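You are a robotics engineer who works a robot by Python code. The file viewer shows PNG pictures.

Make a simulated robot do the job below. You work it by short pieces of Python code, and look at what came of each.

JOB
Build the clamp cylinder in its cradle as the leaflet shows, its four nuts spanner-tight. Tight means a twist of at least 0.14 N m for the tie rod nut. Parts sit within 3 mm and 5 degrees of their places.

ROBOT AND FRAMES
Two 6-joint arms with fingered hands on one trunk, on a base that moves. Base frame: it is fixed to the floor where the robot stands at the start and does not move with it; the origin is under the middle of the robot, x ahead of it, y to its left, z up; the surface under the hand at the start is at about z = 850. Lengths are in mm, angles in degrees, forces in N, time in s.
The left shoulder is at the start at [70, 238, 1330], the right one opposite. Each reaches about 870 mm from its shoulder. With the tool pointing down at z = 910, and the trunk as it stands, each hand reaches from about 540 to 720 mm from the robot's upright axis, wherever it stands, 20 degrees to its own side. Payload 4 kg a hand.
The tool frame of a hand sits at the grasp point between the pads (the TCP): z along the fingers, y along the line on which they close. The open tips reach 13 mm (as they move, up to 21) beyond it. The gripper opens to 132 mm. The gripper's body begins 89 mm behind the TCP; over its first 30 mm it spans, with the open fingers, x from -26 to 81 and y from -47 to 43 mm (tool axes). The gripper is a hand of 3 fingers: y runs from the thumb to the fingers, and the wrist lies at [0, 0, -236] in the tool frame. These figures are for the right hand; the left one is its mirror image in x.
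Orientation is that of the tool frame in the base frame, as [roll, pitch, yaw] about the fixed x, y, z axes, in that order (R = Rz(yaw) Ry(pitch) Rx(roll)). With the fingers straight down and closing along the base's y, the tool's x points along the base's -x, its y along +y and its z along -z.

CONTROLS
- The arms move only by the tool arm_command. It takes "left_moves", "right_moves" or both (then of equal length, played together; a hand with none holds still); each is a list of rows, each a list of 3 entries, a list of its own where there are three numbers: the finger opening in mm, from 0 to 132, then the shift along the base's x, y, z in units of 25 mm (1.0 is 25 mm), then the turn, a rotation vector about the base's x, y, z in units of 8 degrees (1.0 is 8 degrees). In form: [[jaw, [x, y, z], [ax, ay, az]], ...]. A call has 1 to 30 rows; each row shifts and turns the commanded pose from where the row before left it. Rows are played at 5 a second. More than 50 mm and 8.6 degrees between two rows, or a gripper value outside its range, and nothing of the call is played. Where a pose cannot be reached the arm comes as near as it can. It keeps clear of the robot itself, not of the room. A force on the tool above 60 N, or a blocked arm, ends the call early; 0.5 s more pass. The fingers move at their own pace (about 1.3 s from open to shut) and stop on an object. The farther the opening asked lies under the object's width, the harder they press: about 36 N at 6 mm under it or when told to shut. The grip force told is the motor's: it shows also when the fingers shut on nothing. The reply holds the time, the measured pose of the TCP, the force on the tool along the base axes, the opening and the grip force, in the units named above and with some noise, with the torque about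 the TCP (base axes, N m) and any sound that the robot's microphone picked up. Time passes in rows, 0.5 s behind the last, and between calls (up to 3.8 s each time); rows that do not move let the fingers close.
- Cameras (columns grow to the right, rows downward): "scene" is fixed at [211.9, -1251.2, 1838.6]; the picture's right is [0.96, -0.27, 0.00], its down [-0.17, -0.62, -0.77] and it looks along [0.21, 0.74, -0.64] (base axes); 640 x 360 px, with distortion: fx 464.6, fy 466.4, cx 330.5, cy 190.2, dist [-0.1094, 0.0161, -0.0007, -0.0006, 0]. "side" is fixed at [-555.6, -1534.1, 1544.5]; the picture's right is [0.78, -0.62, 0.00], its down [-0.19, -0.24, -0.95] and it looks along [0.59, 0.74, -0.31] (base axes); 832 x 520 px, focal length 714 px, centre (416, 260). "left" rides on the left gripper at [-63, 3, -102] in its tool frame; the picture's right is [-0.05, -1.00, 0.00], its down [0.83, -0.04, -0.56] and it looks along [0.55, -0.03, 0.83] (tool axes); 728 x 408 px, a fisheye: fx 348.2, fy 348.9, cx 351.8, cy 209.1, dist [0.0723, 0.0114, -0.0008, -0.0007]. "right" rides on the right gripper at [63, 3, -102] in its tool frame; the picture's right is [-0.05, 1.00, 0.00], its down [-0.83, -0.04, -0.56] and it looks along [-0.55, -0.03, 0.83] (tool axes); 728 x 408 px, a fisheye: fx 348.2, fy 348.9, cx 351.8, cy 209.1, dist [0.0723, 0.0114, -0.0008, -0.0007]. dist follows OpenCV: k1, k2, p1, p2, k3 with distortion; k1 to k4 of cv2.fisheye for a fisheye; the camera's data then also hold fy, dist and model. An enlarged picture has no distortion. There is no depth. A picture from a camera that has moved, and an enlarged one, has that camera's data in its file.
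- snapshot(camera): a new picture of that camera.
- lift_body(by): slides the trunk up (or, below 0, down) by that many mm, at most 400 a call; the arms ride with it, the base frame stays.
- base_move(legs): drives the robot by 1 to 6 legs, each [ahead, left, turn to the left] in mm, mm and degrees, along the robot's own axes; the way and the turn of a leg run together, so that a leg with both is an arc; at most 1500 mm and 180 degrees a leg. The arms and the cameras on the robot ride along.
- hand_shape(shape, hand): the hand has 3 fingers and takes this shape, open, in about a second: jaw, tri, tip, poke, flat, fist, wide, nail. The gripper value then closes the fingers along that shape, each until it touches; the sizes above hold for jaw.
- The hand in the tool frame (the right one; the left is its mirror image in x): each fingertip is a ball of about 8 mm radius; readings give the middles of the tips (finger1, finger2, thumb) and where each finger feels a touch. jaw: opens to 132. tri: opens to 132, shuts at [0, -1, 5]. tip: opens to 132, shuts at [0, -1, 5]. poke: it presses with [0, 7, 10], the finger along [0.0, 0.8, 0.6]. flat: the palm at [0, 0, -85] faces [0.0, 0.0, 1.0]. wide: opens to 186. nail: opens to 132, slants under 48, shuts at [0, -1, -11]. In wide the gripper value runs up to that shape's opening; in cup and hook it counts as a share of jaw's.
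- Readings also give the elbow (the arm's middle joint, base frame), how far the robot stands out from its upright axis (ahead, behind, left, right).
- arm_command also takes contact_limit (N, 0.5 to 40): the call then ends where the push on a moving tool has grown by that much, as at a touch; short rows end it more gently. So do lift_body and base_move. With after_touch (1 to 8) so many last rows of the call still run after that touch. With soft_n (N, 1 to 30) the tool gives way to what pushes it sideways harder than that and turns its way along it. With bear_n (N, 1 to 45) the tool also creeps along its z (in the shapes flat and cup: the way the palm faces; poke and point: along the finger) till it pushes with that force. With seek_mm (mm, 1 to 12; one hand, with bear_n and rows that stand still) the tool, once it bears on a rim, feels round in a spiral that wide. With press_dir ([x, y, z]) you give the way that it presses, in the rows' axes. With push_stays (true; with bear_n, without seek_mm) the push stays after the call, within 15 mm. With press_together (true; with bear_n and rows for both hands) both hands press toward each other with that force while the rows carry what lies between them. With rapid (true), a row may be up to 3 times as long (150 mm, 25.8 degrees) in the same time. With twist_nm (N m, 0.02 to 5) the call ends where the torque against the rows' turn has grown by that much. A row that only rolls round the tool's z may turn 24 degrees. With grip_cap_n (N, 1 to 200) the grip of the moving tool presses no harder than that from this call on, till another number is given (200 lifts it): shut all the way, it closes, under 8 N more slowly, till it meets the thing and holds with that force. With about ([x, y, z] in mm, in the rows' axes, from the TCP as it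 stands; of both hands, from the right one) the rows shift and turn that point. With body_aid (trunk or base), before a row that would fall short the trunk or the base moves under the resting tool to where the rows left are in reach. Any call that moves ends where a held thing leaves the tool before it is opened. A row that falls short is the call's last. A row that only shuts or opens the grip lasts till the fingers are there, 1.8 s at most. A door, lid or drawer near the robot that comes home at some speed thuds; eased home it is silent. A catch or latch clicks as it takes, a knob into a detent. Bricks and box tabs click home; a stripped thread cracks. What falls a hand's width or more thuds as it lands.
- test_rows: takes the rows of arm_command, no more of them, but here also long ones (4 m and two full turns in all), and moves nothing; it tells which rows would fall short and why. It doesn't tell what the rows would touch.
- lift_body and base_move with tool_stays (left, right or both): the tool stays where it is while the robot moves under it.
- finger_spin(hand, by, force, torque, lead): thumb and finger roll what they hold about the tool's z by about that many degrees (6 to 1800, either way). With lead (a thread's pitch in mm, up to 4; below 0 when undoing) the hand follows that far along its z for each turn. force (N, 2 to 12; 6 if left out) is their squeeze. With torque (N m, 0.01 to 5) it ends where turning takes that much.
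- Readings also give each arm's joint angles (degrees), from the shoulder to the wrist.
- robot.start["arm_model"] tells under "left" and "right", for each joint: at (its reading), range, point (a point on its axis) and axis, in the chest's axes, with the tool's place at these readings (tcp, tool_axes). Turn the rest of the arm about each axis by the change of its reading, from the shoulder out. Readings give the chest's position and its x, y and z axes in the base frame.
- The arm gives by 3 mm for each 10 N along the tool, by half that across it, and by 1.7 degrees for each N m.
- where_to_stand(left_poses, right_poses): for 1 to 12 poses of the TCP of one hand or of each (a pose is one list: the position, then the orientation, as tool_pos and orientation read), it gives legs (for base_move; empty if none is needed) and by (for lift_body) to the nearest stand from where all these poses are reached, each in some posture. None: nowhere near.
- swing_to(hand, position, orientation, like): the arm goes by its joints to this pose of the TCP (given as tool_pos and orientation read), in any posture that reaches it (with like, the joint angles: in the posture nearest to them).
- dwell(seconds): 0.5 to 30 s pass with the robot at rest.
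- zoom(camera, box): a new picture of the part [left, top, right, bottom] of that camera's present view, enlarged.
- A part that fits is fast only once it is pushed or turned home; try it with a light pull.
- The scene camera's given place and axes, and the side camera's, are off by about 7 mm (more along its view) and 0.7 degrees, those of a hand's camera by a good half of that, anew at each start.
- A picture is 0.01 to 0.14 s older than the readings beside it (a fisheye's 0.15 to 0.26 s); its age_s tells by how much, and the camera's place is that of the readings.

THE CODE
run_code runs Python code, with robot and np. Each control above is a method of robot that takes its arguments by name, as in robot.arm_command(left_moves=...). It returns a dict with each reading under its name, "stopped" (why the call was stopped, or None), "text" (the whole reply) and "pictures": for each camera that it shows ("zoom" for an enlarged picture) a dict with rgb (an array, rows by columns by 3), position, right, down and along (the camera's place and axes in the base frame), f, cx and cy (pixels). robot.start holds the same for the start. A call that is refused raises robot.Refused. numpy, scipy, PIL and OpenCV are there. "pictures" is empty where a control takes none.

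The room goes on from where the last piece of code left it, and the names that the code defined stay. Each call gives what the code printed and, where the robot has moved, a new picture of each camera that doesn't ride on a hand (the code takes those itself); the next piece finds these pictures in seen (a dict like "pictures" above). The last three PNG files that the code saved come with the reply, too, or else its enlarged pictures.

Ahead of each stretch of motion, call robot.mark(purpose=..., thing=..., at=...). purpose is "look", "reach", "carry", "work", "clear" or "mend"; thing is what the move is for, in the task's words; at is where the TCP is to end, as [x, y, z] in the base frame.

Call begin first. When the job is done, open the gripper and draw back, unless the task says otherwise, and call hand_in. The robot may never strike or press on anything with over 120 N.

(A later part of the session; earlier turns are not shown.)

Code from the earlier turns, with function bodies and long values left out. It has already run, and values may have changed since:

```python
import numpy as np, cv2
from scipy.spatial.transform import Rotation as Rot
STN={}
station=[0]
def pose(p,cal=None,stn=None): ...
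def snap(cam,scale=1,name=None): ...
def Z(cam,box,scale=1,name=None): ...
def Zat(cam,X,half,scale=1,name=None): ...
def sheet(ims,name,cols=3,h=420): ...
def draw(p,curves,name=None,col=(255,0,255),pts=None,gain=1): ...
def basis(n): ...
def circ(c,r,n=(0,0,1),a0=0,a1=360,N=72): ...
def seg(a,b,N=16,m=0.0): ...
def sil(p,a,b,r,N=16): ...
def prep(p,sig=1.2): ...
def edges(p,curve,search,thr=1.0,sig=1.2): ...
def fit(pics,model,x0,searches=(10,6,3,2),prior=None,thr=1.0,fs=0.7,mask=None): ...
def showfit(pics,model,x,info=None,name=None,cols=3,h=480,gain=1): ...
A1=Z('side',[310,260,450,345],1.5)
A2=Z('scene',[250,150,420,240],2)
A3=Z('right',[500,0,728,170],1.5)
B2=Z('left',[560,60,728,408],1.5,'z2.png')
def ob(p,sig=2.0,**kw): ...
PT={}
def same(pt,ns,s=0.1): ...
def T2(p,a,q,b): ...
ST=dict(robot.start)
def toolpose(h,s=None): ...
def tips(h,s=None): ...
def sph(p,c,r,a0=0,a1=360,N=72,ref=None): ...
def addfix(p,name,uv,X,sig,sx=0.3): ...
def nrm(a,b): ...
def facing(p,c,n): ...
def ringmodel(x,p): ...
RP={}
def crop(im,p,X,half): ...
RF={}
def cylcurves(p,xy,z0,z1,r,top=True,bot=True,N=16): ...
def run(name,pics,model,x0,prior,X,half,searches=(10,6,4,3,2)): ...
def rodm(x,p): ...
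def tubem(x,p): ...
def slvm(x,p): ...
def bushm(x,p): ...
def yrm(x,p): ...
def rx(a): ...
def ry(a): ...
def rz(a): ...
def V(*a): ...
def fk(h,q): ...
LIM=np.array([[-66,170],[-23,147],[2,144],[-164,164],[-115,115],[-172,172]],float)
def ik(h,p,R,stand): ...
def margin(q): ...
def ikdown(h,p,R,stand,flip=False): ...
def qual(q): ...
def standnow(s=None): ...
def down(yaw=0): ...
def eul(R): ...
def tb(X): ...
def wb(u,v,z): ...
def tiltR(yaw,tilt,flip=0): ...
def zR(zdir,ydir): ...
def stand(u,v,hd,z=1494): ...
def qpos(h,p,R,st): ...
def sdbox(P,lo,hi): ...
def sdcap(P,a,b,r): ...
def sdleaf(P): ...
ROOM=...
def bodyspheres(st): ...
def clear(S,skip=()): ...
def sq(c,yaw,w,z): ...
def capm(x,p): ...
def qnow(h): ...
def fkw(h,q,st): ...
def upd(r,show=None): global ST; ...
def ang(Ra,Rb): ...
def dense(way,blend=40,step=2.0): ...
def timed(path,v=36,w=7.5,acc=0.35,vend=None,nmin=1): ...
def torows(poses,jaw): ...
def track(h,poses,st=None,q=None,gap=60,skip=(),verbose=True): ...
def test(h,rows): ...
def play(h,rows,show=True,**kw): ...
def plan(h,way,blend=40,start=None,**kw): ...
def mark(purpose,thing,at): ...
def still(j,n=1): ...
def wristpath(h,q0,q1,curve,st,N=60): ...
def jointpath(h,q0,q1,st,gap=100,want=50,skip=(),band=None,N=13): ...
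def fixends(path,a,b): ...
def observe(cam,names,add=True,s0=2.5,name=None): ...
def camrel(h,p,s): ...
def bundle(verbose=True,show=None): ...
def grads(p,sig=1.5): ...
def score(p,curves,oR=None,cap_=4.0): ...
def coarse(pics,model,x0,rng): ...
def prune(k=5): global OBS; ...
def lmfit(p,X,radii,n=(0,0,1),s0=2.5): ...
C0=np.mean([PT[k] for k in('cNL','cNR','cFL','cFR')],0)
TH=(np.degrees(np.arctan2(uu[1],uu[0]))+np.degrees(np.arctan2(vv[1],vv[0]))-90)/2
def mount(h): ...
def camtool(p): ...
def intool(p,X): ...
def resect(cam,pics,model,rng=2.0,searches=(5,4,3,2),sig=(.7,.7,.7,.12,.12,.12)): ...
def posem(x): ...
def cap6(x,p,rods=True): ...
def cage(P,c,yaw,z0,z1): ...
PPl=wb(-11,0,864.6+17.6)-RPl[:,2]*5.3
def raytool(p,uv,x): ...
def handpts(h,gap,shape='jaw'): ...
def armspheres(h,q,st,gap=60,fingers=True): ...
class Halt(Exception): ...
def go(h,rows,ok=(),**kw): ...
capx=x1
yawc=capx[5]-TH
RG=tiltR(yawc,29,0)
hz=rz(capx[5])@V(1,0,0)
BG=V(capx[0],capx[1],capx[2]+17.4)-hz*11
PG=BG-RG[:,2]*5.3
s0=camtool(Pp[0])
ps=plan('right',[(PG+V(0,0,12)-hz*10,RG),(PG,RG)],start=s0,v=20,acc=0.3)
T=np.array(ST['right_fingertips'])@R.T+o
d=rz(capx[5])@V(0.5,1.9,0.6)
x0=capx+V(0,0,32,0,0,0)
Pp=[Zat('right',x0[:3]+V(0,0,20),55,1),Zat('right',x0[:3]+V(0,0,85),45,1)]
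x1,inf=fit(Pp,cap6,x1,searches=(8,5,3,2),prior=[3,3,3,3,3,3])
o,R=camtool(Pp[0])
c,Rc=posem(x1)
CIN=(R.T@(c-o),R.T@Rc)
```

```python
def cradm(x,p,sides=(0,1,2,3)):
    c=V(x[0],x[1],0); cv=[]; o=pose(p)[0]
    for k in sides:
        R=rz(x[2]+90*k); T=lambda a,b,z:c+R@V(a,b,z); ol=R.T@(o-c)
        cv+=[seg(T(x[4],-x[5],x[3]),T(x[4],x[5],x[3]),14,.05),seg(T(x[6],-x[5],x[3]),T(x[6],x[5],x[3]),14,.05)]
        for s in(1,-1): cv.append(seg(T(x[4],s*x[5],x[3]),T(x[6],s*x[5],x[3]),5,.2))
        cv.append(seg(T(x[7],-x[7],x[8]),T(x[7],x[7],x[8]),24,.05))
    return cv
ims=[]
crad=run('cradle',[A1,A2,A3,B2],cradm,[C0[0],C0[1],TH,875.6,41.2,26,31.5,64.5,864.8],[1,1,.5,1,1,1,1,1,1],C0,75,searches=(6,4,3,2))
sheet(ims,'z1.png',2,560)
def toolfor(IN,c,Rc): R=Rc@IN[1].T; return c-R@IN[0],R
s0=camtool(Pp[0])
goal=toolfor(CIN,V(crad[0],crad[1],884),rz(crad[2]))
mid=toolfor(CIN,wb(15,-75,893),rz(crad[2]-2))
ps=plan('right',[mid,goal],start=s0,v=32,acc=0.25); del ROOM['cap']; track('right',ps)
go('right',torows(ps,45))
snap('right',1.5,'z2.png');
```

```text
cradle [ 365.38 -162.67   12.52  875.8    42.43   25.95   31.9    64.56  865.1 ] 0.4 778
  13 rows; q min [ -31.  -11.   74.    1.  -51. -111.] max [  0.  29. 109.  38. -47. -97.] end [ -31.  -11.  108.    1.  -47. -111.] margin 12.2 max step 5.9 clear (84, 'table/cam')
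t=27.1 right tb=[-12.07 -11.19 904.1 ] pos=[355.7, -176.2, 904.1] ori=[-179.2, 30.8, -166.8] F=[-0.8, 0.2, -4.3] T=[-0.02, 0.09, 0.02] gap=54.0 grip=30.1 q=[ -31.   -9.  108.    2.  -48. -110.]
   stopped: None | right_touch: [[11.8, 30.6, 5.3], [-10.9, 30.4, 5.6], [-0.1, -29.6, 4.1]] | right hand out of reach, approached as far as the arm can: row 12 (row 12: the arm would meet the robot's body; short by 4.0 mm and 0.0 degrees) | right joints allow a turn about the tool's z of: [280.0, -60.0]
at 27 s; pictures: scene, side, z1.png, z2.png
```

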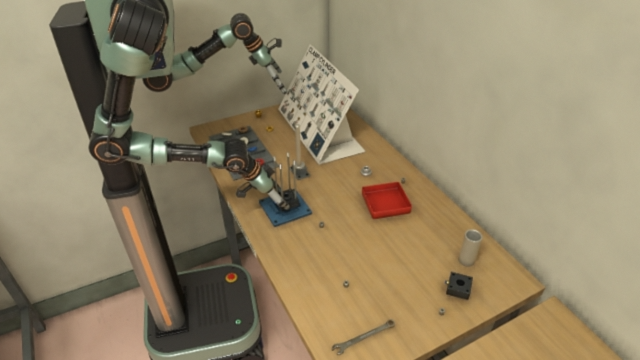

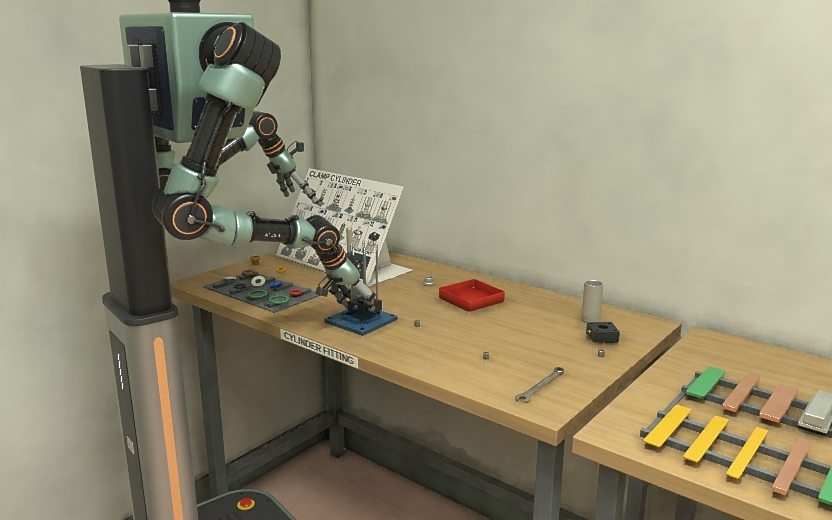

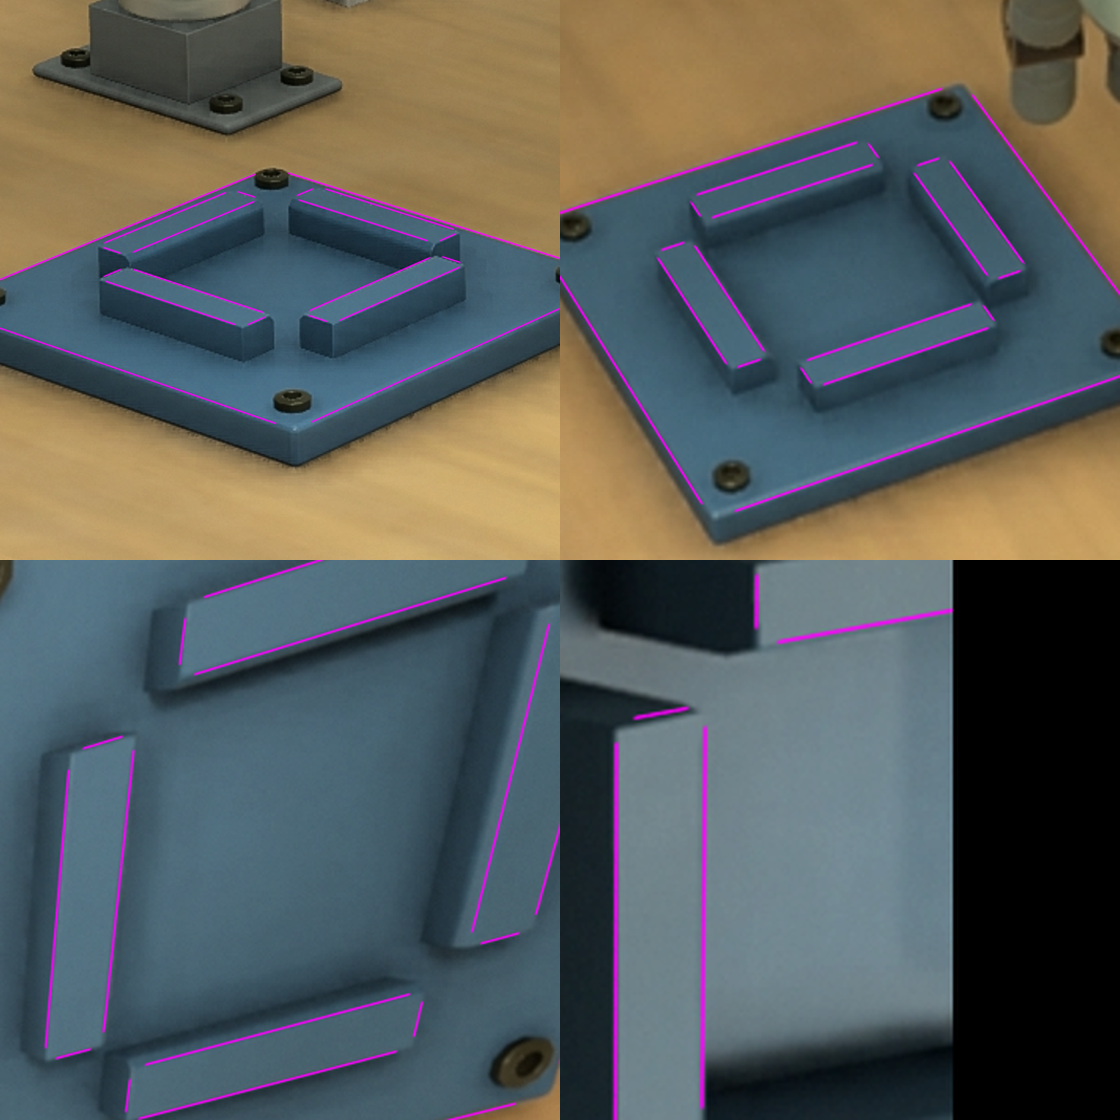

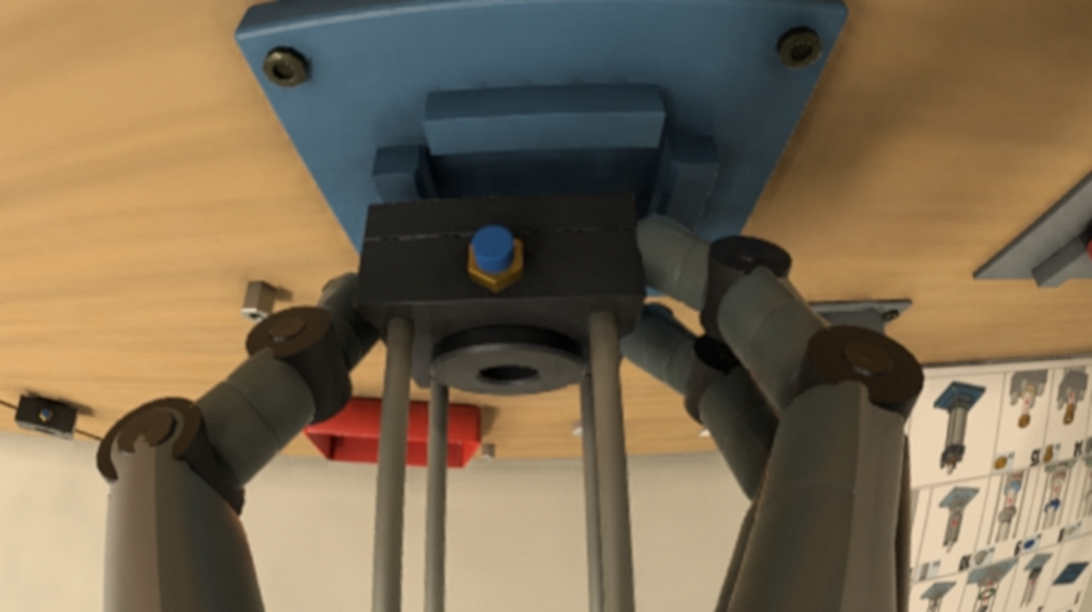

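```python
upd(robot.base_move(legs=[[0,25,0]],tool_stays='right'),['right']); print(ST['robot x, y, heading'],ST['chest position'])
def cradnear(p,x=None):
    x=crad if x is None else x; c=V(x[0],x[1],0); R=rz(x[2]); T=lambda a,b,z:c+R@V(a,b,z)
    cv=[seg(T(-x[4],-x[5],x[3]),T(-x[4],x[5],x[3]),20,.05),seg(T(-x[4],-x[5],x[8]),T(-x[4],x[5],x[8]),12,.05)]
    for s in(1,-1):
        cv+=[seg(T(-x[4],s*x[5],x[3]),T(-x[6],s*x[5],x[3]),6,.1),seg(T(-x[5],s*x[4],x[3]),T(-x[5],s*x[6],x[3]),6,.1),seg(T(-x[5],s*x[4],x[3]),T(-5,s*x[4],x[3]),8,.1),seg(T(-x[7],s*x[7],x[8]),T(10,s*x[7],x[8]),16,.05)]
    return cv
o,R=toolpose('right'); c=o+R@CIN[0]
Pp=[Zat('right',c+V(0,0,15),55,1),Zat('right',c+V(0,0,85),45,1),Zat('right',wb(-40,0,870),70,1)]
resect('right',Pp[2:],cradnear,rng=4,sig=(2,2,2,.3,.3,.3))
o,R=camtool(Pp[0]); c=o+R@CIN[0]; Rc=R@CIN[1]; e=Rot.from_matrix(Rc@rz(-TH)).as_rotvec(degrees=True); x0=V(*c,e[0],e[1],TH+e[2])
x1,inf=fit(Pp[:2],cap6,x0,searches=(8,5,3,2),prior=[3,3,3,3,3,3]); print('hand cam',x1,inf['med'],tb(x1[:3]))
Pf=[Zat('scene',c+V(0,0,50),75),Zat('side',c+V(0,0,50),85)]
x2=coarse(Pf,cap6,x1,{0:(2,.5),1:(2,.5),2:(2,1)}); x2,inf=fit(Pf,cap6,x2,searches=(3,2,2),prior=[3,3,1,1,1,1]); print('fixed cams',x2,inf['med'],tb(x2[:3]))
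sheet([draw(p,cap6(x1,p)+cradnear(p),gain=1.3) for p in Pp[:1]+Pp[2:]+Pf],'z1.png',2,520)
```

```text
t=28.1 right tb=[-12.35  -8.77 904.7 ] pos=[354.9, -173.9, 904.7] ori=[-178.8, 31.2, -166.8] F=[0.8, 1.4, -5.3] T=[-0.03, 0.04, -0.03] gap=54.0 grip=29.6 q=[ -31.   -3.  109.    6.  -48. -108.]
   stopped: None | right_touch: [[11.5, 29.9, 4.7], [-10.9, 29.6, 5.5], [-0.8, -30.1, 3.9]]
[2.2, 25.4, 0.2] [2.1, 27.0, 1493.1]
  station [-1.35  1.38  0.25 -0.05 -0.27 -0.22] med 0.18
hand cam [ 370.46 -173.78  886.45   -0.67    0.23   12.22] 0.45436693973462816 [  2.86 -12.02 886.45]
fixed cams [ 369.11 -171.9   885.95   -0.66    0.78   12.33] 0.3128548826729005 [  1.95  -9.9  885.95]
at 28 s; pictures: scene, side, z1.png
```

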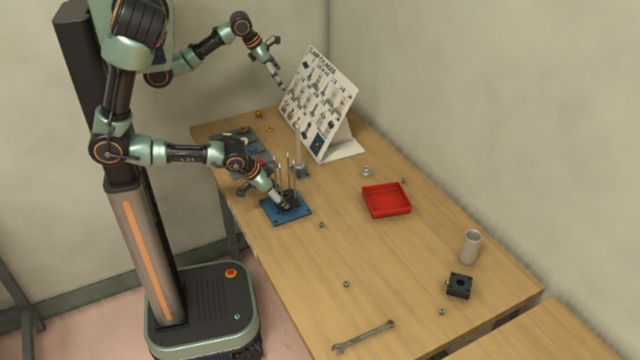

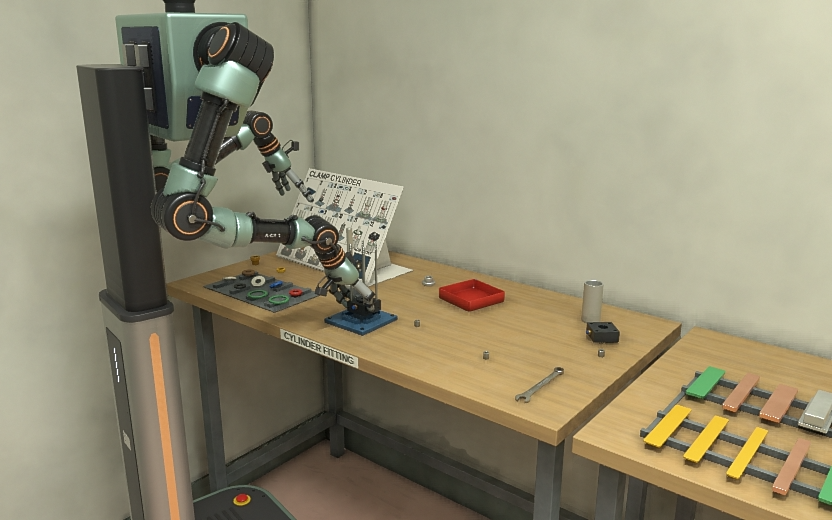

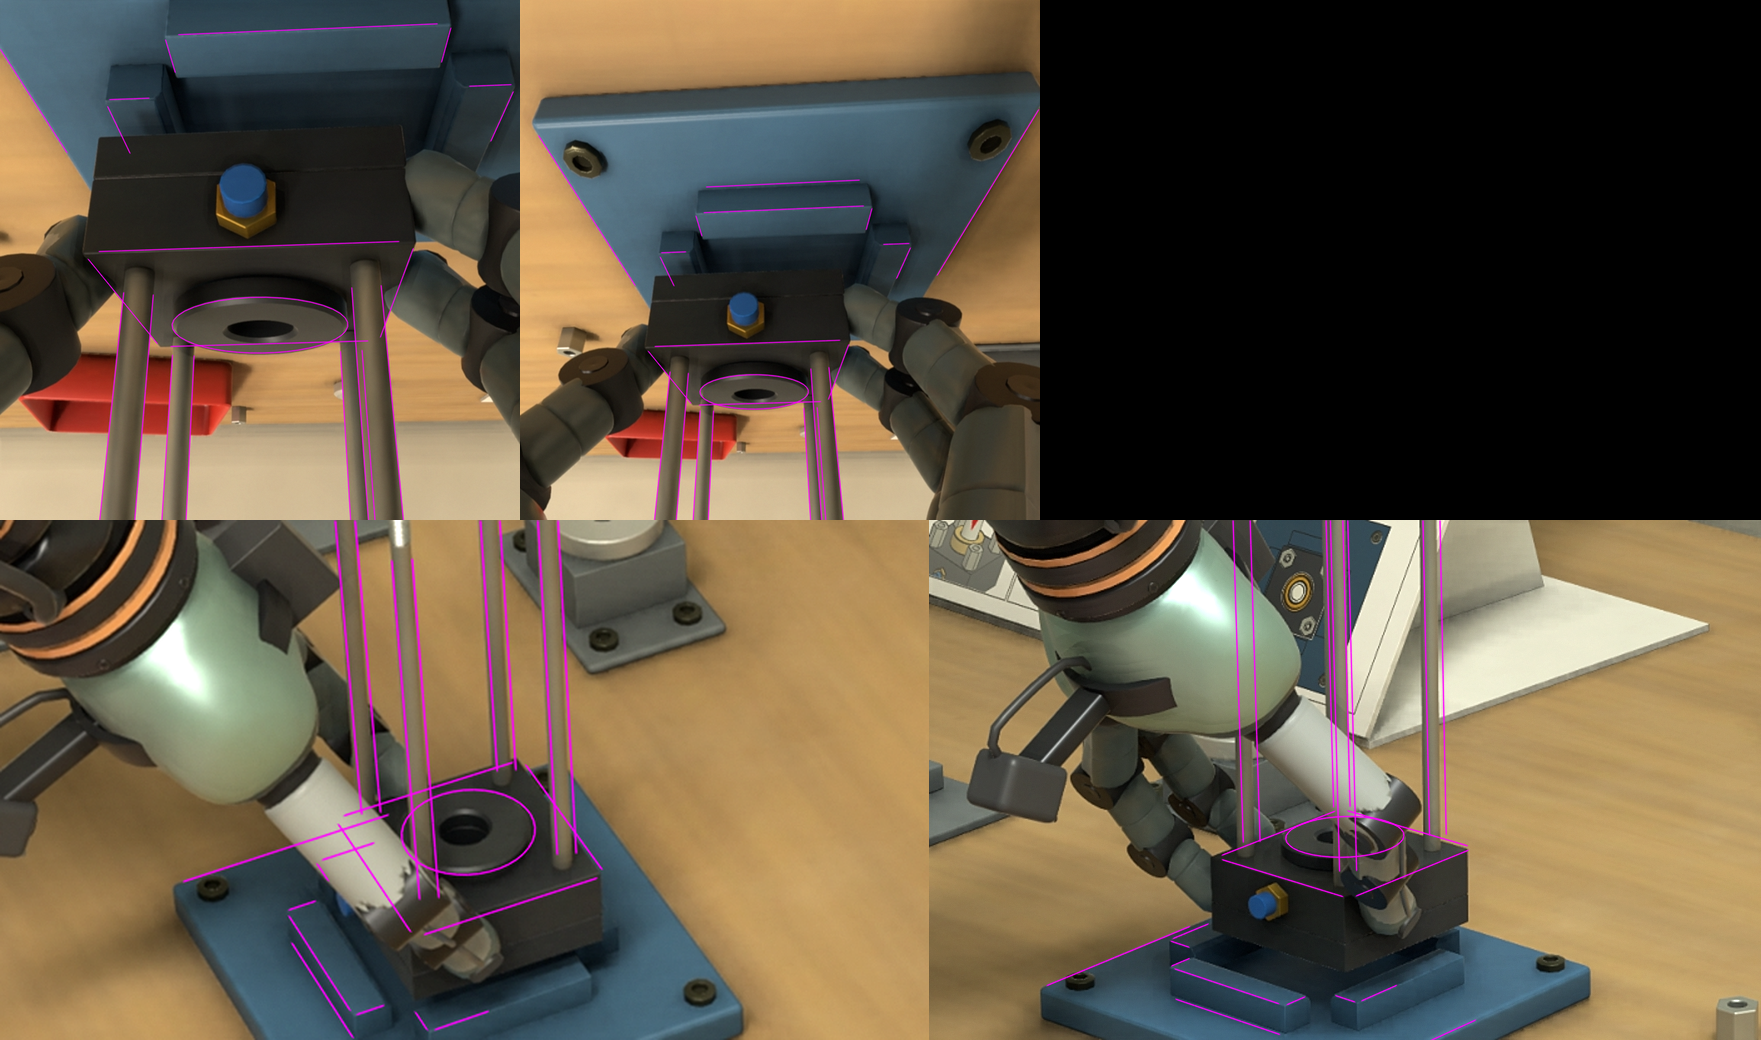

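```python
xe=x1.copy(); xe[:3]=wb(1.6,-11.6,886.2); xe[4]=0.5
o,R=camtool(Pp[0]); c,Rc=posem(xe); CIN2=(R.T@(c-o),R.T@Rc)
goal=toolfor(CIN2,V(crad[0],crad[1],879),rz(crad[2]))
rows=torows(plan('right',[goal],start=(o,R),v=8),45); test('right',rows)
go('right',rows)
c=V(crad[0],crad[1],879)
Pp=[Zat('right',c+V(0,0,15),55,1),Zat('right',c+V(0,0,85),45,1),Zat('right',wb(-40,0,870),70,1)]
resect('right',Pp[2:],cradnear,rng=4,sig=(2,2,2,.3,.3,.3))
o,R=camtool(Pp[0]); c=o+R@CIN[0]; Rc=R@CIN[1]; e=Rot.from_matrix(Rc@rz(-TH)).as_rotvec(degrees=True); x0=V(*c,e[0],e[1],TH+e[2])
x1,inf=fit(Pp[:2],cap6,x0,searches=(8,5,3,2),prior=[3,3,3,3,3,3]); print('hand cam',x1,inf['med'],tb(x1[:3]),'cradle',tb(V(*crad[:2],0)))
Pf=[Zat('scene',c+V(0,0,30),55),Zat('side',c+V(0,0,30),65)]
x2=coarse(Pf,cap6,x1,{0:(2,.5),1:(2,.5),2:(2,1)}); x2,inf=fit(Pf,cap6,x2,searches=(3,2,2),prior=[3,3,1,1,1,1]); print('fixed cams',x2,inf['med'],tb(x2[:3]))
sheet([draw(p,[],gain=1.5) for p in Pp[:1]+Pf],'z1.png',2,520)
```

```text
test: every row is in reach
right fingertips at the last pose, as now bent (base frame): [[336.0, -132.0, 886.0], [355.0, -128.0, 899.0], [361.0, -198.0, 894.0]]
t=29.5 right tb=[-15.7    1.09 896.4 ] pos=[349.5, -165.0, 896.4] ori=[-179.8, 31.7, -166.8] F=[-0.4, 0.2, -5.0] T=[-0.02, 0.09, -0.01] gap=54.0 grip=29.7 q=[ -31.   -4.  107.    7.  -45. -110.]
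   stopped: None | right_touch: [[12.3, 29.3, 5.1], [-10.9, 30.2, 5.2], [0.5, -29.9, 3.4]] | right joints allow a turn about the tool's z of: [280.0, -60.0]
  station [ 0.37  2.15  0.21 -0.1  -0.34 -0.16] med 0.24
hand cam [ 366.15 -163.61  877.92    0.28   -0.39   12.69] 0.6037336762368682 [  0.86  -1.16 877.92] cradle [ 0.31 -0.07  0.  ]
fixed cams [ 365.11 -163.17  877.6     0.38    0.37   12.92] 0.2584729278732595 [ -0.06  -0.5  877.6 ]
at 30 s; pictures: scene, side, z1.png
```

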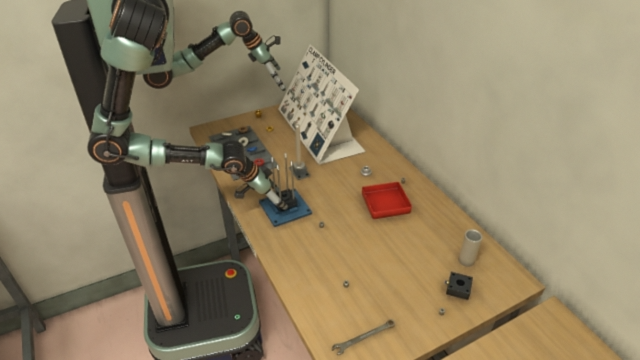

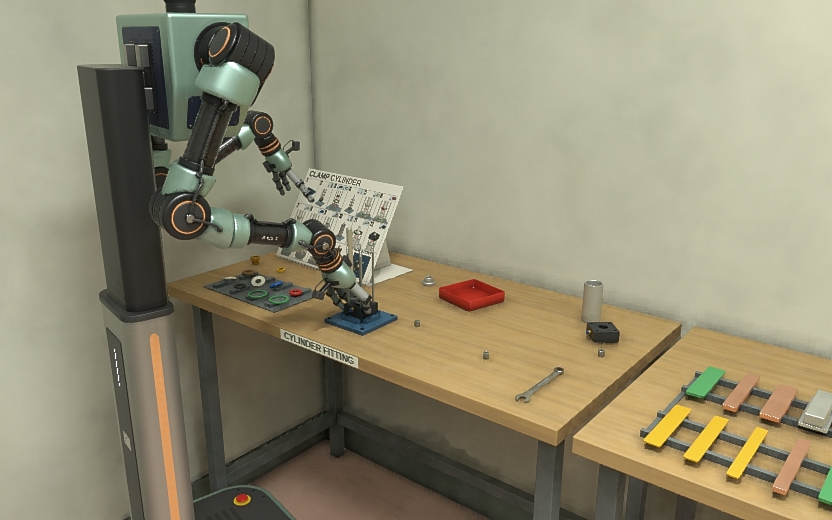

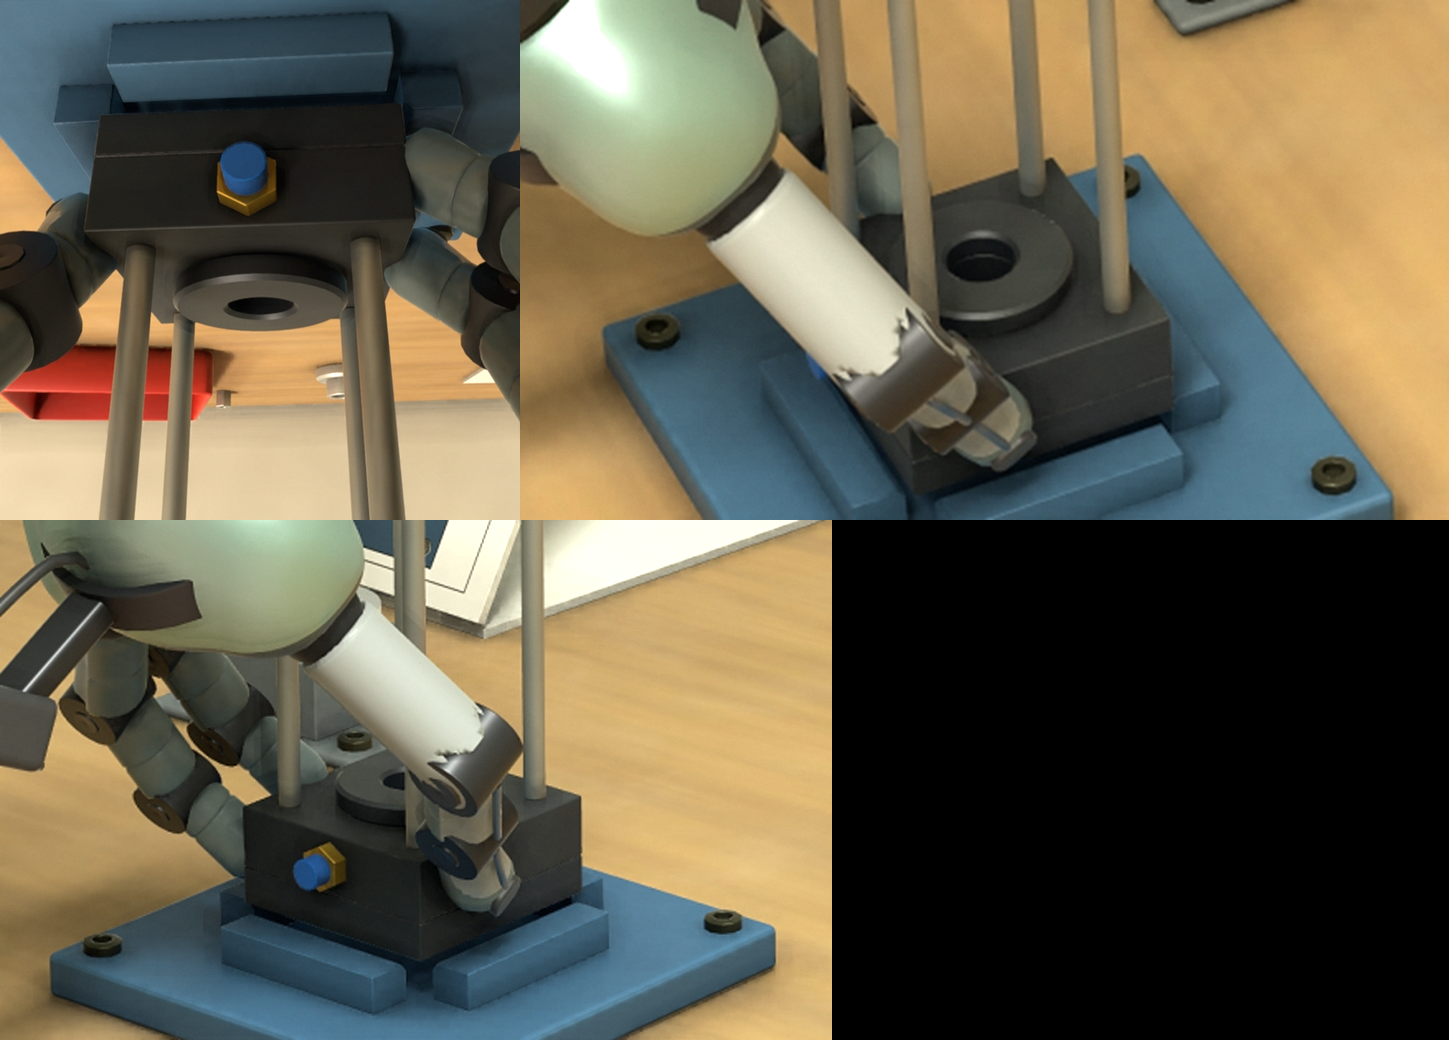

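```python
d=rz(TH)@V(0,0.9,-1.0)
rows=[[45.0,list(d/25),[0,0,0]]]+[[45.0,[0,0,-1.2/25],[0,0,0]] for _ in range(7)]
go('right',rows,ok=('touch','contact','push'),contact_limit=4)
c=V(crad[0],crad[1],871)
Pf=[Zat('scene',c+V(0,0,30),55),Zat('side',c+V(0,0,30),65)]
x0=x2.copy(); x0[2]=872
x2=coarse(Pf,cap6,x0,{0:(1,.5),1:(1,.5),2:(4,.5)}); x2,inf=fit(Pf,cap6,x2,searches=(3,2,2),prior=[1,1,2,1,1,1]); print('fixed cams',x2,inf['med'],tb(x2[:3]))
sheet([draw(p,[],gain=1.5) for p in [Zat('right',c+V(0,0,15),55,1)]+Pf[1:]],'z1.png',2,520)
```

```text
t=31.4 right tb=[-14.68   1.07 892.3 ] pos=[350.5, -164.8, 892.3] ori=[-179.9, 31.7, -166.8] F=[0.4, -0.9, -3.6] T=[0.02, 0.1, -0.02] gap=54.0 grip=30.2 q=[ -31.   -5.  106.    6.  -45. -110.]
   stopped: stopped in row 7 (right hand): the force on the tool changed by as much as was asked; the commanded pose now lies on the row's line, as far along as the tool got | right_touch: [[12.0, 30.9, 4.4], [-10.9, 30.1, 4.4], [-0.3, -30.2, 3.6]] | right joints allow a turn about the tool's z of: [280.0, -60.0] | stopped in row 7 (right hand): the force on the tool changed by as much as was asked; the commanded pose now lies on the row's line, as far along as the tool got
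Traceback (most recent call last):
  File "code49", line 4, in <module>
    go('right',rows,ok=('touch','contact','push'),contact_limit=4)
    ~~^^^^^^^^^^^^^^^^^^^^^^^^^^^^^^^^^^^^^^^^^^^^^^^^^^^^^^^^^^^^
Halt: stopped in row 7 (right hand): the force on the tool changed by as much as was asked; the commanded pose now lies on the row's line, as far along as the tool got
at 31 s; pictures: scene, side
```

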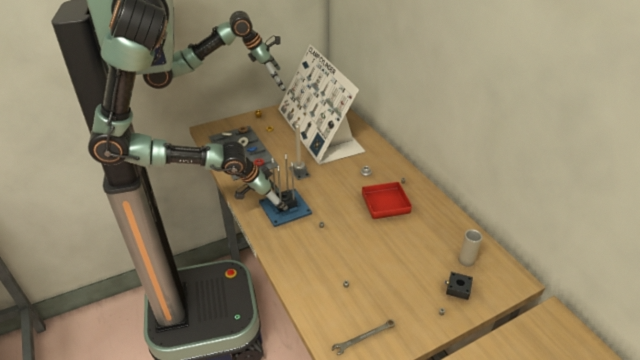

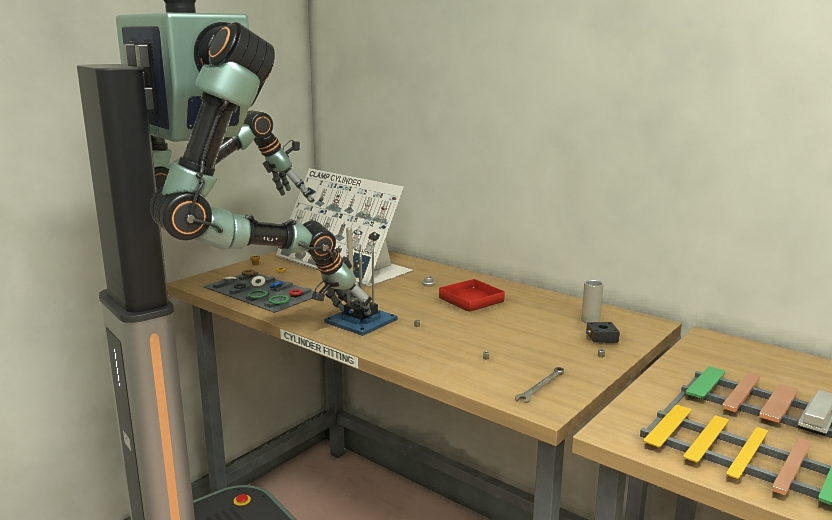

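```python
TOUCH=('changed by as much',)
c=V(crad[0],crad[1],871)
Pf=[Zat('scene',c+V(0,0,30),55),Zat('side',c+V(0,0,30),65)]
x0=x2.copy(); x0[2]=873
x2=coarse(Pf,cap6,x0,{0:(1,.5),1:(1,.5),2:(4,.5)}); x2,inf=fit(Pf,cap6,x2,searches=(3,2,2),prior=[1,1,2,1,1,1]); print('fixed cams',x2,inf['med'],tb(x2[:3]))
sheet([draw(p,[],gain=1.6) for p in [Zat('right',c+V(0,0,5),45,1),Zat('side',c+V(0,0,5),35)]],'z1.png',2,600)
```

```text
fixed cams [ 365.33 -162.19  873.67    0.29    0.73   12.79] 0.28856818107601956 [  0.36   0.41 873.67]
at 31 s; pictures: z1.png
```

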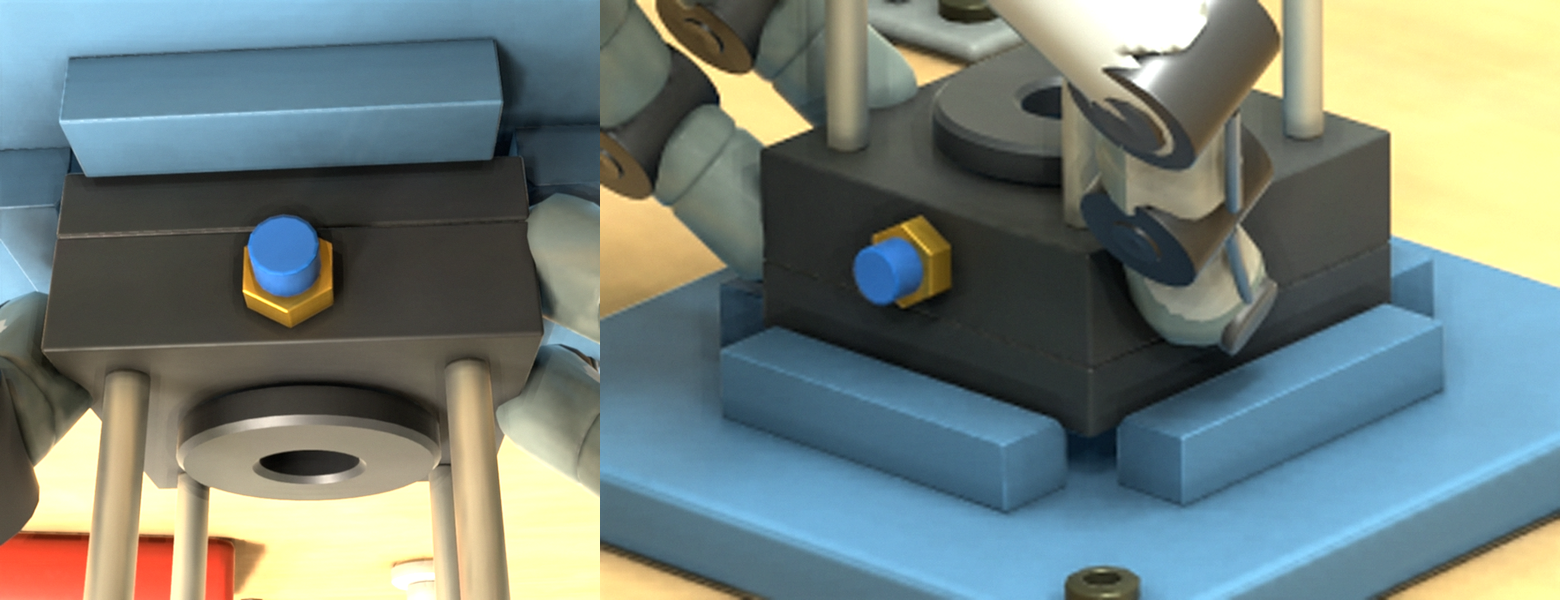

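```python
go('right',still(45,3),ok=('left the tool',),grip_cap_n=2)
go('right',[[68.0,[0,0,1.5/25],[0,0,0]]]+still(68,1),grip_cap_n=7)
c=V(crad[0],crad[1],865)
Pf=[Zat('scene',c+V(0,0,30),55),Zat('side',c+V(0,0,30),65)]
x0=x2.copy(); x0[2]=866; x0[3:5]=0
x2=coarse(Pf,cap6,x0,{0:(1,.5),1:(1,.5),2:(4,.5)}); x2,inf=fit(Pf,cap6,x2,searches=(3,2,2),prior=[1,1,2,1,1,1]); print('fixed cams',x2,inf['med'],tb(x2[:3]))
sheet([draw(p,[],gain=1.6) for p in [Zat('right',c+V(0,0,5),45,1),Zat('side',c+V(0,0,10),35)]],'z1.png',2,500)
```

```text
t=32.5 right tb=[-13.58   1.85 893.  ] pos=[351.4, -163.8, 893.0] ori=[-179.9, 31.9, -166.7] F=[2.1, 0.1, -3.6] T=[0.03, 0.03, 0.01] gap=55.8 grip=3.4 q=[ -31.   -5.  106.    7.  -45. -110.]
   stopped: None | left_mean force: [-0.07, -0.02, 0.09] | right_mean force: [0.65, -0.55, -3.35] | right_touch: [[12.2, 29.8, 5.0], [-10.4, 29.7, 7.3], [-0.3, -30.2, 4.1]] | right joints allow a turn about the tool's z of: [280.0, -60.0]
t=33.4 right tb=[-13.99   2.76 894.3 ] pos=[350.8, -163.0, 894.3] ori=[-179.8, 31.9, -166.7] F=[0.1, -0.1, -0.1] T=[0.0, -0.02, -0.02] gap=66.3 grip=0.1 q=[ -31.   -5.  106.    6.  -45. -110.]
   stopped: None | right joints allow a turn about the tool's z of: [280.0, -60.0]
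fixed cams [ 364.9  -162.1   866.2     0.09    0.12   12.56] 0.3329173762256228 [ -0.04   0.59 866.2 ]
at 33 s; pictures: scene, side, z1.png
```

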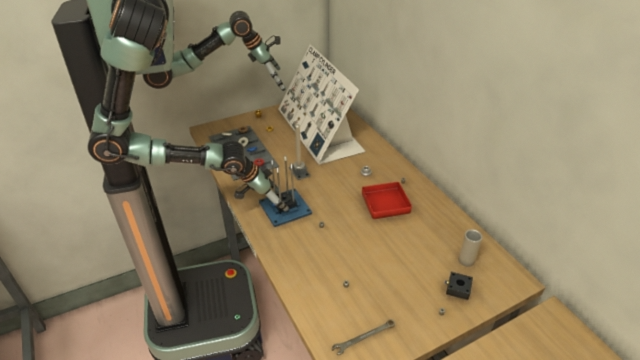

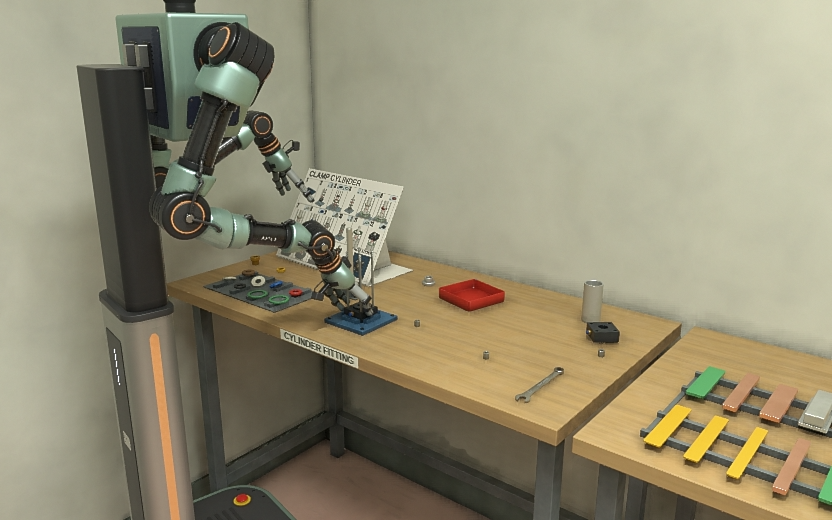

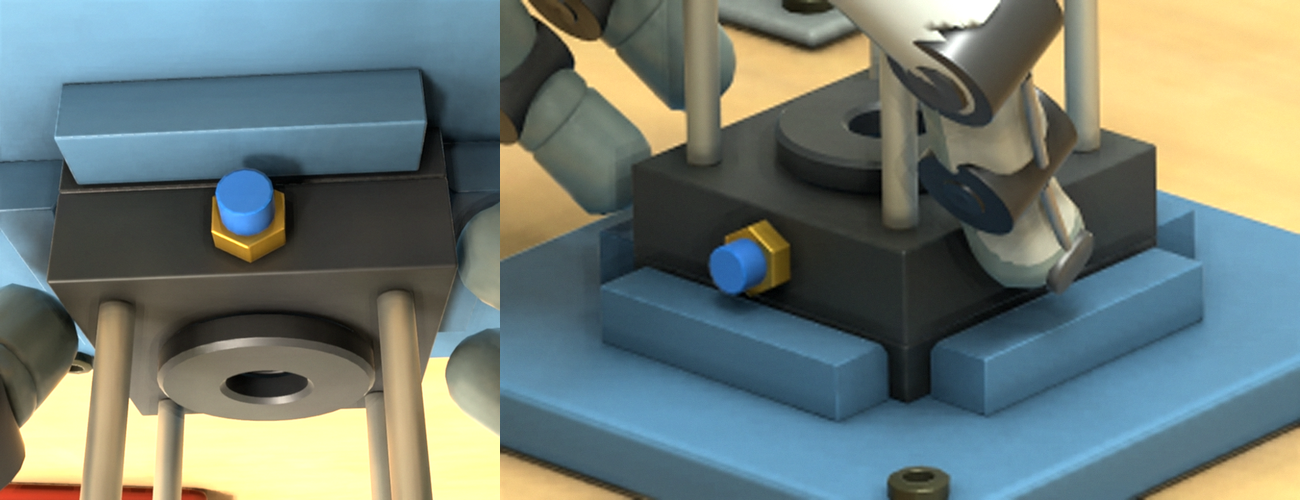

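```python
capx=x2.copy()
def probe(h,q):
    st=standnow(); p,R=fkw(h,np.array(q,float),st); o,Ro=toolpose(h)
    r=robot.test_rows(**{h+'_moves':torows([(o,Ro),(p,R)],132)}); return r['text'].split('\n')[0][:150]
for q1 in(-30,0,20,40,60):
    for q2 in(-10,-14,-19):
        print(q1,q2,probe('left',[q1,q2,70,0,-80,90]))
```

```text
-30 -10 left hand would fall short: row 1 (row 1: the arm would meet the robot's body; short by 402.0 mm and 47.0 degrees; no clear posture reaches the last p
-30 -14 left hand would fall short: row 1 (row 1: the arm would meet the robot's body; short by 466.0 mm and 55.0 degrees; no clear posture reaches the last p
-30 -19 left hand would fall short: row 1 (row 1: the arm would meet the robot's body; short by 496.0 mm and 59.0 degrees; no clear posture reaches the last p
0 -10 every row is in reach
0 -14 left hand would fall short: row 1 (row 1: the arm would meet the robot's body; short by 224.0 mm and 27.0 degrees; no clear posture reaches the last p
0 -19 left hand would fall short: row 1 (row 1: the arm would meet the robot's body; short by 275.0 mm and 33.0 degrees; no clear posture reaches the last p
20 -10 every row is in reach
20 -14 left hand would fall short: row 1 (row 1: the arm would meet the robot's body; short by 149.0 mm and 15.0 degrees; no clear posture reaches the last p
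20 -19 left hand would fall short: row 1 (row 1: the arm would meet the robot's body; short by 211.0 mm and 21.0 degrees; no clear posture reaches the last p
40 -10 every row is in reach
40 -14 left hand would fall short: row 1 (row 1: the arm would meet the robot's body; short by 213.0 mm and 9.0 degrees; another posture of the arm reaches t
40 -19 left hand would fall short: row 1 (row 1: the arm would meet the robot's body; short by 273.0 mm and 15.0 degrees; the last pose is in reach with the 
60 -10 every row is in reach
60 -14 left hand would fall short: row 1 (row 1: the arm would meet the robot's body; short by 362.0 mm and 19.0 degrees; another posture of the arm reaches 
60 -19 left hand would fall short: row 1 (row 1: the arm would meet the robot's body; short by 412.0 mm and 24.0 degrees; another posture of the arm reaches
at 33 s; pictures: scene, side
```

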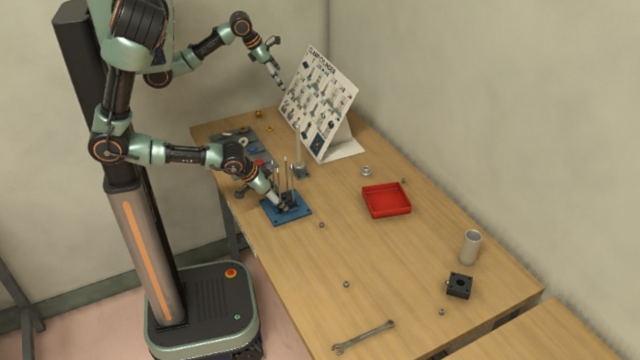

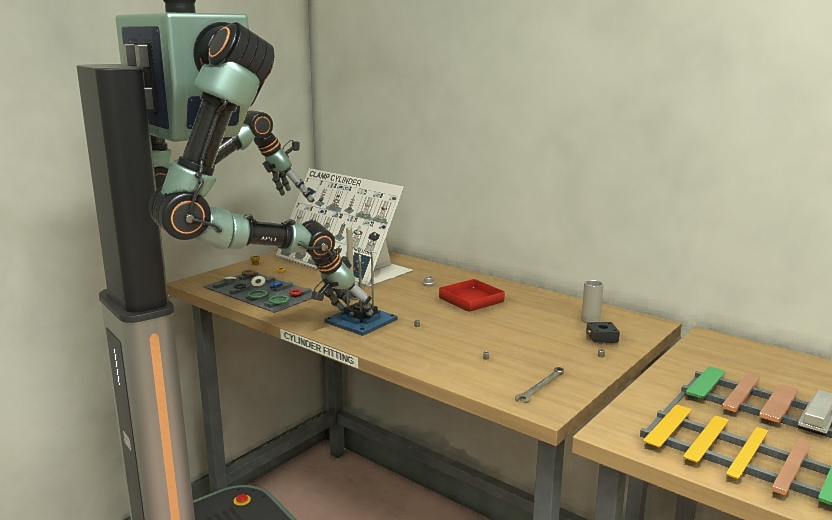

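```python
LIM[1,0]=-10.5
def handR(h,yaw,tilt): return tiltR(yaw,tilt,1 if h=='left' else 0)     # camera underneath / on the side the hand comes from
ims=[]
RF['w2'][5:8]=[19.2,8.25,4]; 
for n in('blk','g1','g2','red','w1','w2','blue'):
    pics=[RP[n][0],RP[n][1],RP[n][-1]]; x0=RF[n].copy()
    if n in PT: x0[:3]=PT[n]
    if n=='w2': x0=coarse(pics,ringmodel,x0,{0:(2,1),1:(2,1),3:(4,2),4:(4,2)})
    else: x0=coarse(pics,ringmodel,x0,{0:(1.5,.5),1:(1.5,.5)})
    x,inf=fit(pics,ringmodel,x0,searches=(4,3,2),prior=[2,2,2,5,5,.3,.2,.5]); RF[n]=x; print(n,x,round(inf['med'],2),tb(x[:3]),rz(TH).T@nrm(x[3],x[4]))
    if n in('w1','w2','blue'): ims+=[crop(draw(p,ringmodel(x,p),gain=1.4),p,x[:3],28) for p in pics]
sheet(ims,'z1.png',5,260)
def leanR(n,rot=0,flip=0):
    nn=nrm(*RF[n][3:5]); y=np.cross(nn,V(0,0,1)); y=Rot.from_rotvec(nn*np.radians(rot+180*flip)).apply(y); return zR(-nn,y)
base={'over':(wb(0,0,1082),handR('left',0,0)),'low':(wb(0,0,980),handR('left',0,0)),'rodpick':(wb(120,149,1030),handR('left',0,0)),'rodup':(wb(120,149,1075),handR('left',0,0)),
'g1':(wb(-65,317,875),handR('left',0,0)),'g2':(wb(-55,243,875),handR('left',0,36)),'blk':(wb(-55,405,875),handR('left',0,36)),'red':(wb(9,248,878),handR('left',0,0))}
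for n in('w1','w2','blue'):
    nn=nrm(*RF[n][3:5]); base[n]=(RF[n][:3]+nn*3,leanR(n)); base[n+'up']=(RF[n][:3]+nn*20+V(0,0,30),leanR(n))
for gy in(0,-90):
  for ry_ in(0,-90):
    LP=dict(base); d=rz(ry_)@V(-1,0,0)
    LP.update(gpl=(wb(0,0,897),handR('left',gy,36)),gtop=(wb(0,0,1052),handR('left',gy,36)),rodhi=(wb(*(d*46)[:2],1180),handR('left',ry_,18)),rodmid=(wb(*(d*20)[:2],1125),handR('left',ry_,8)))
    res=[]
    for u in range(-690,-480,15):
        for v in range(170,340,15):
            for hd in range(-70,-29,5):
                st=stand(u,v,hd,1493); m=99
                for k,(p,R) in LP.items():
                    m=min(m,qpos('left',p,R,st))
                    if m<0: break
                if m>=0:
                    c=min(clear(armspheres('left',ikdown('left',*LP[k],st),st),skip=('table',)) for k in('w2','w2up','blueup'))
                    if c[0]>30: res.append((round(m,1),u,v,hd,c))
    res.sort(reverse=True); print(gy,ry_,res[:4])
```

```text
blk [224.01 221.66 871.31   0.18   0.18  16.94   7.5    3.03] 0.42 [-54.49 405.75 871.31] [ 0. -0.  1.]
g1 [232.89 133.63 871.48   0.08   0.13  26.54  19.73   3.25] 0.33 [-64.88 317.88 871.48] [ 0. -0.  1.]
g2 [258.71  62.8  871.42   0.05   0.1   26.54  19.7    3.22] 0.35 [-55.01 243.14 871.42] [ 0. -0.  1.]
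red [320.16  82.1  872.19   0.04  -0.16  18.     8.3    4.08] 0.4 [  9.16 248.68 872.19] [-0. -0.  1.]
w1 [281.29 225.43 870.48  21.49 -19.32  19.26   8.29   4.01] 0.25 [  2.25 397.03 870.48] [-0.39 -0.28  0.88]
w2 [228.59 298.8  871.91 -23.99  12.62  19.07   8.23   4.78] 0.77 [-33.32 480.07 871.91] [0.29 0.35 0.89]
blue [306.64 171.03 873.09 -30.23  -9.15  18.47   8.45   7.98] 0.67 [ 15.22 338.43 873.09] [-0.04  0.52  0.85]
0 0 [(2.8, -630, 290, -50, (49, 'wallL/upper')), (2.0, -615, 290, -50, (35, 'wallL/upper')), (1.9, -630, 320, -55, (32, 'wallL/upper')), (1.6, -645, 305, -55, (54, 'wallL/upper'))]
0 -90 [(11.1, -630, 335, -65, (57, 'wallL/upper')), (10.8, -630, 320, -65, (71, 'wallL/upper')), (10.1, -615, 335, -65, (51, 'wallL/upper')), (10.1, -630, 305, -65, (71, 'wallL/fore'))]
-90 0 [(2.8, -630, 290, -50, (49, 'wallL/upper')), (2.0, -615, 290, -50, (35, 'wallL/upper')), (1.9, -630, 320, -55, (32, 'wallL/upper')), (1.6, -645, 305, -55, (54, 'wallL/upper'))]
-90 -90 [(11.1, -630, 335, -65, (57, 'wallL/upper')), (10.8, -630, 320, -65, (71, 'wallL/upper')), (10.1, -615, 335, -65, (51, 'wallL/upper')), (10.1, -630, 305, -65, (71, 'wallL/fore'))]
at 33 s; pictures: z1.png
```

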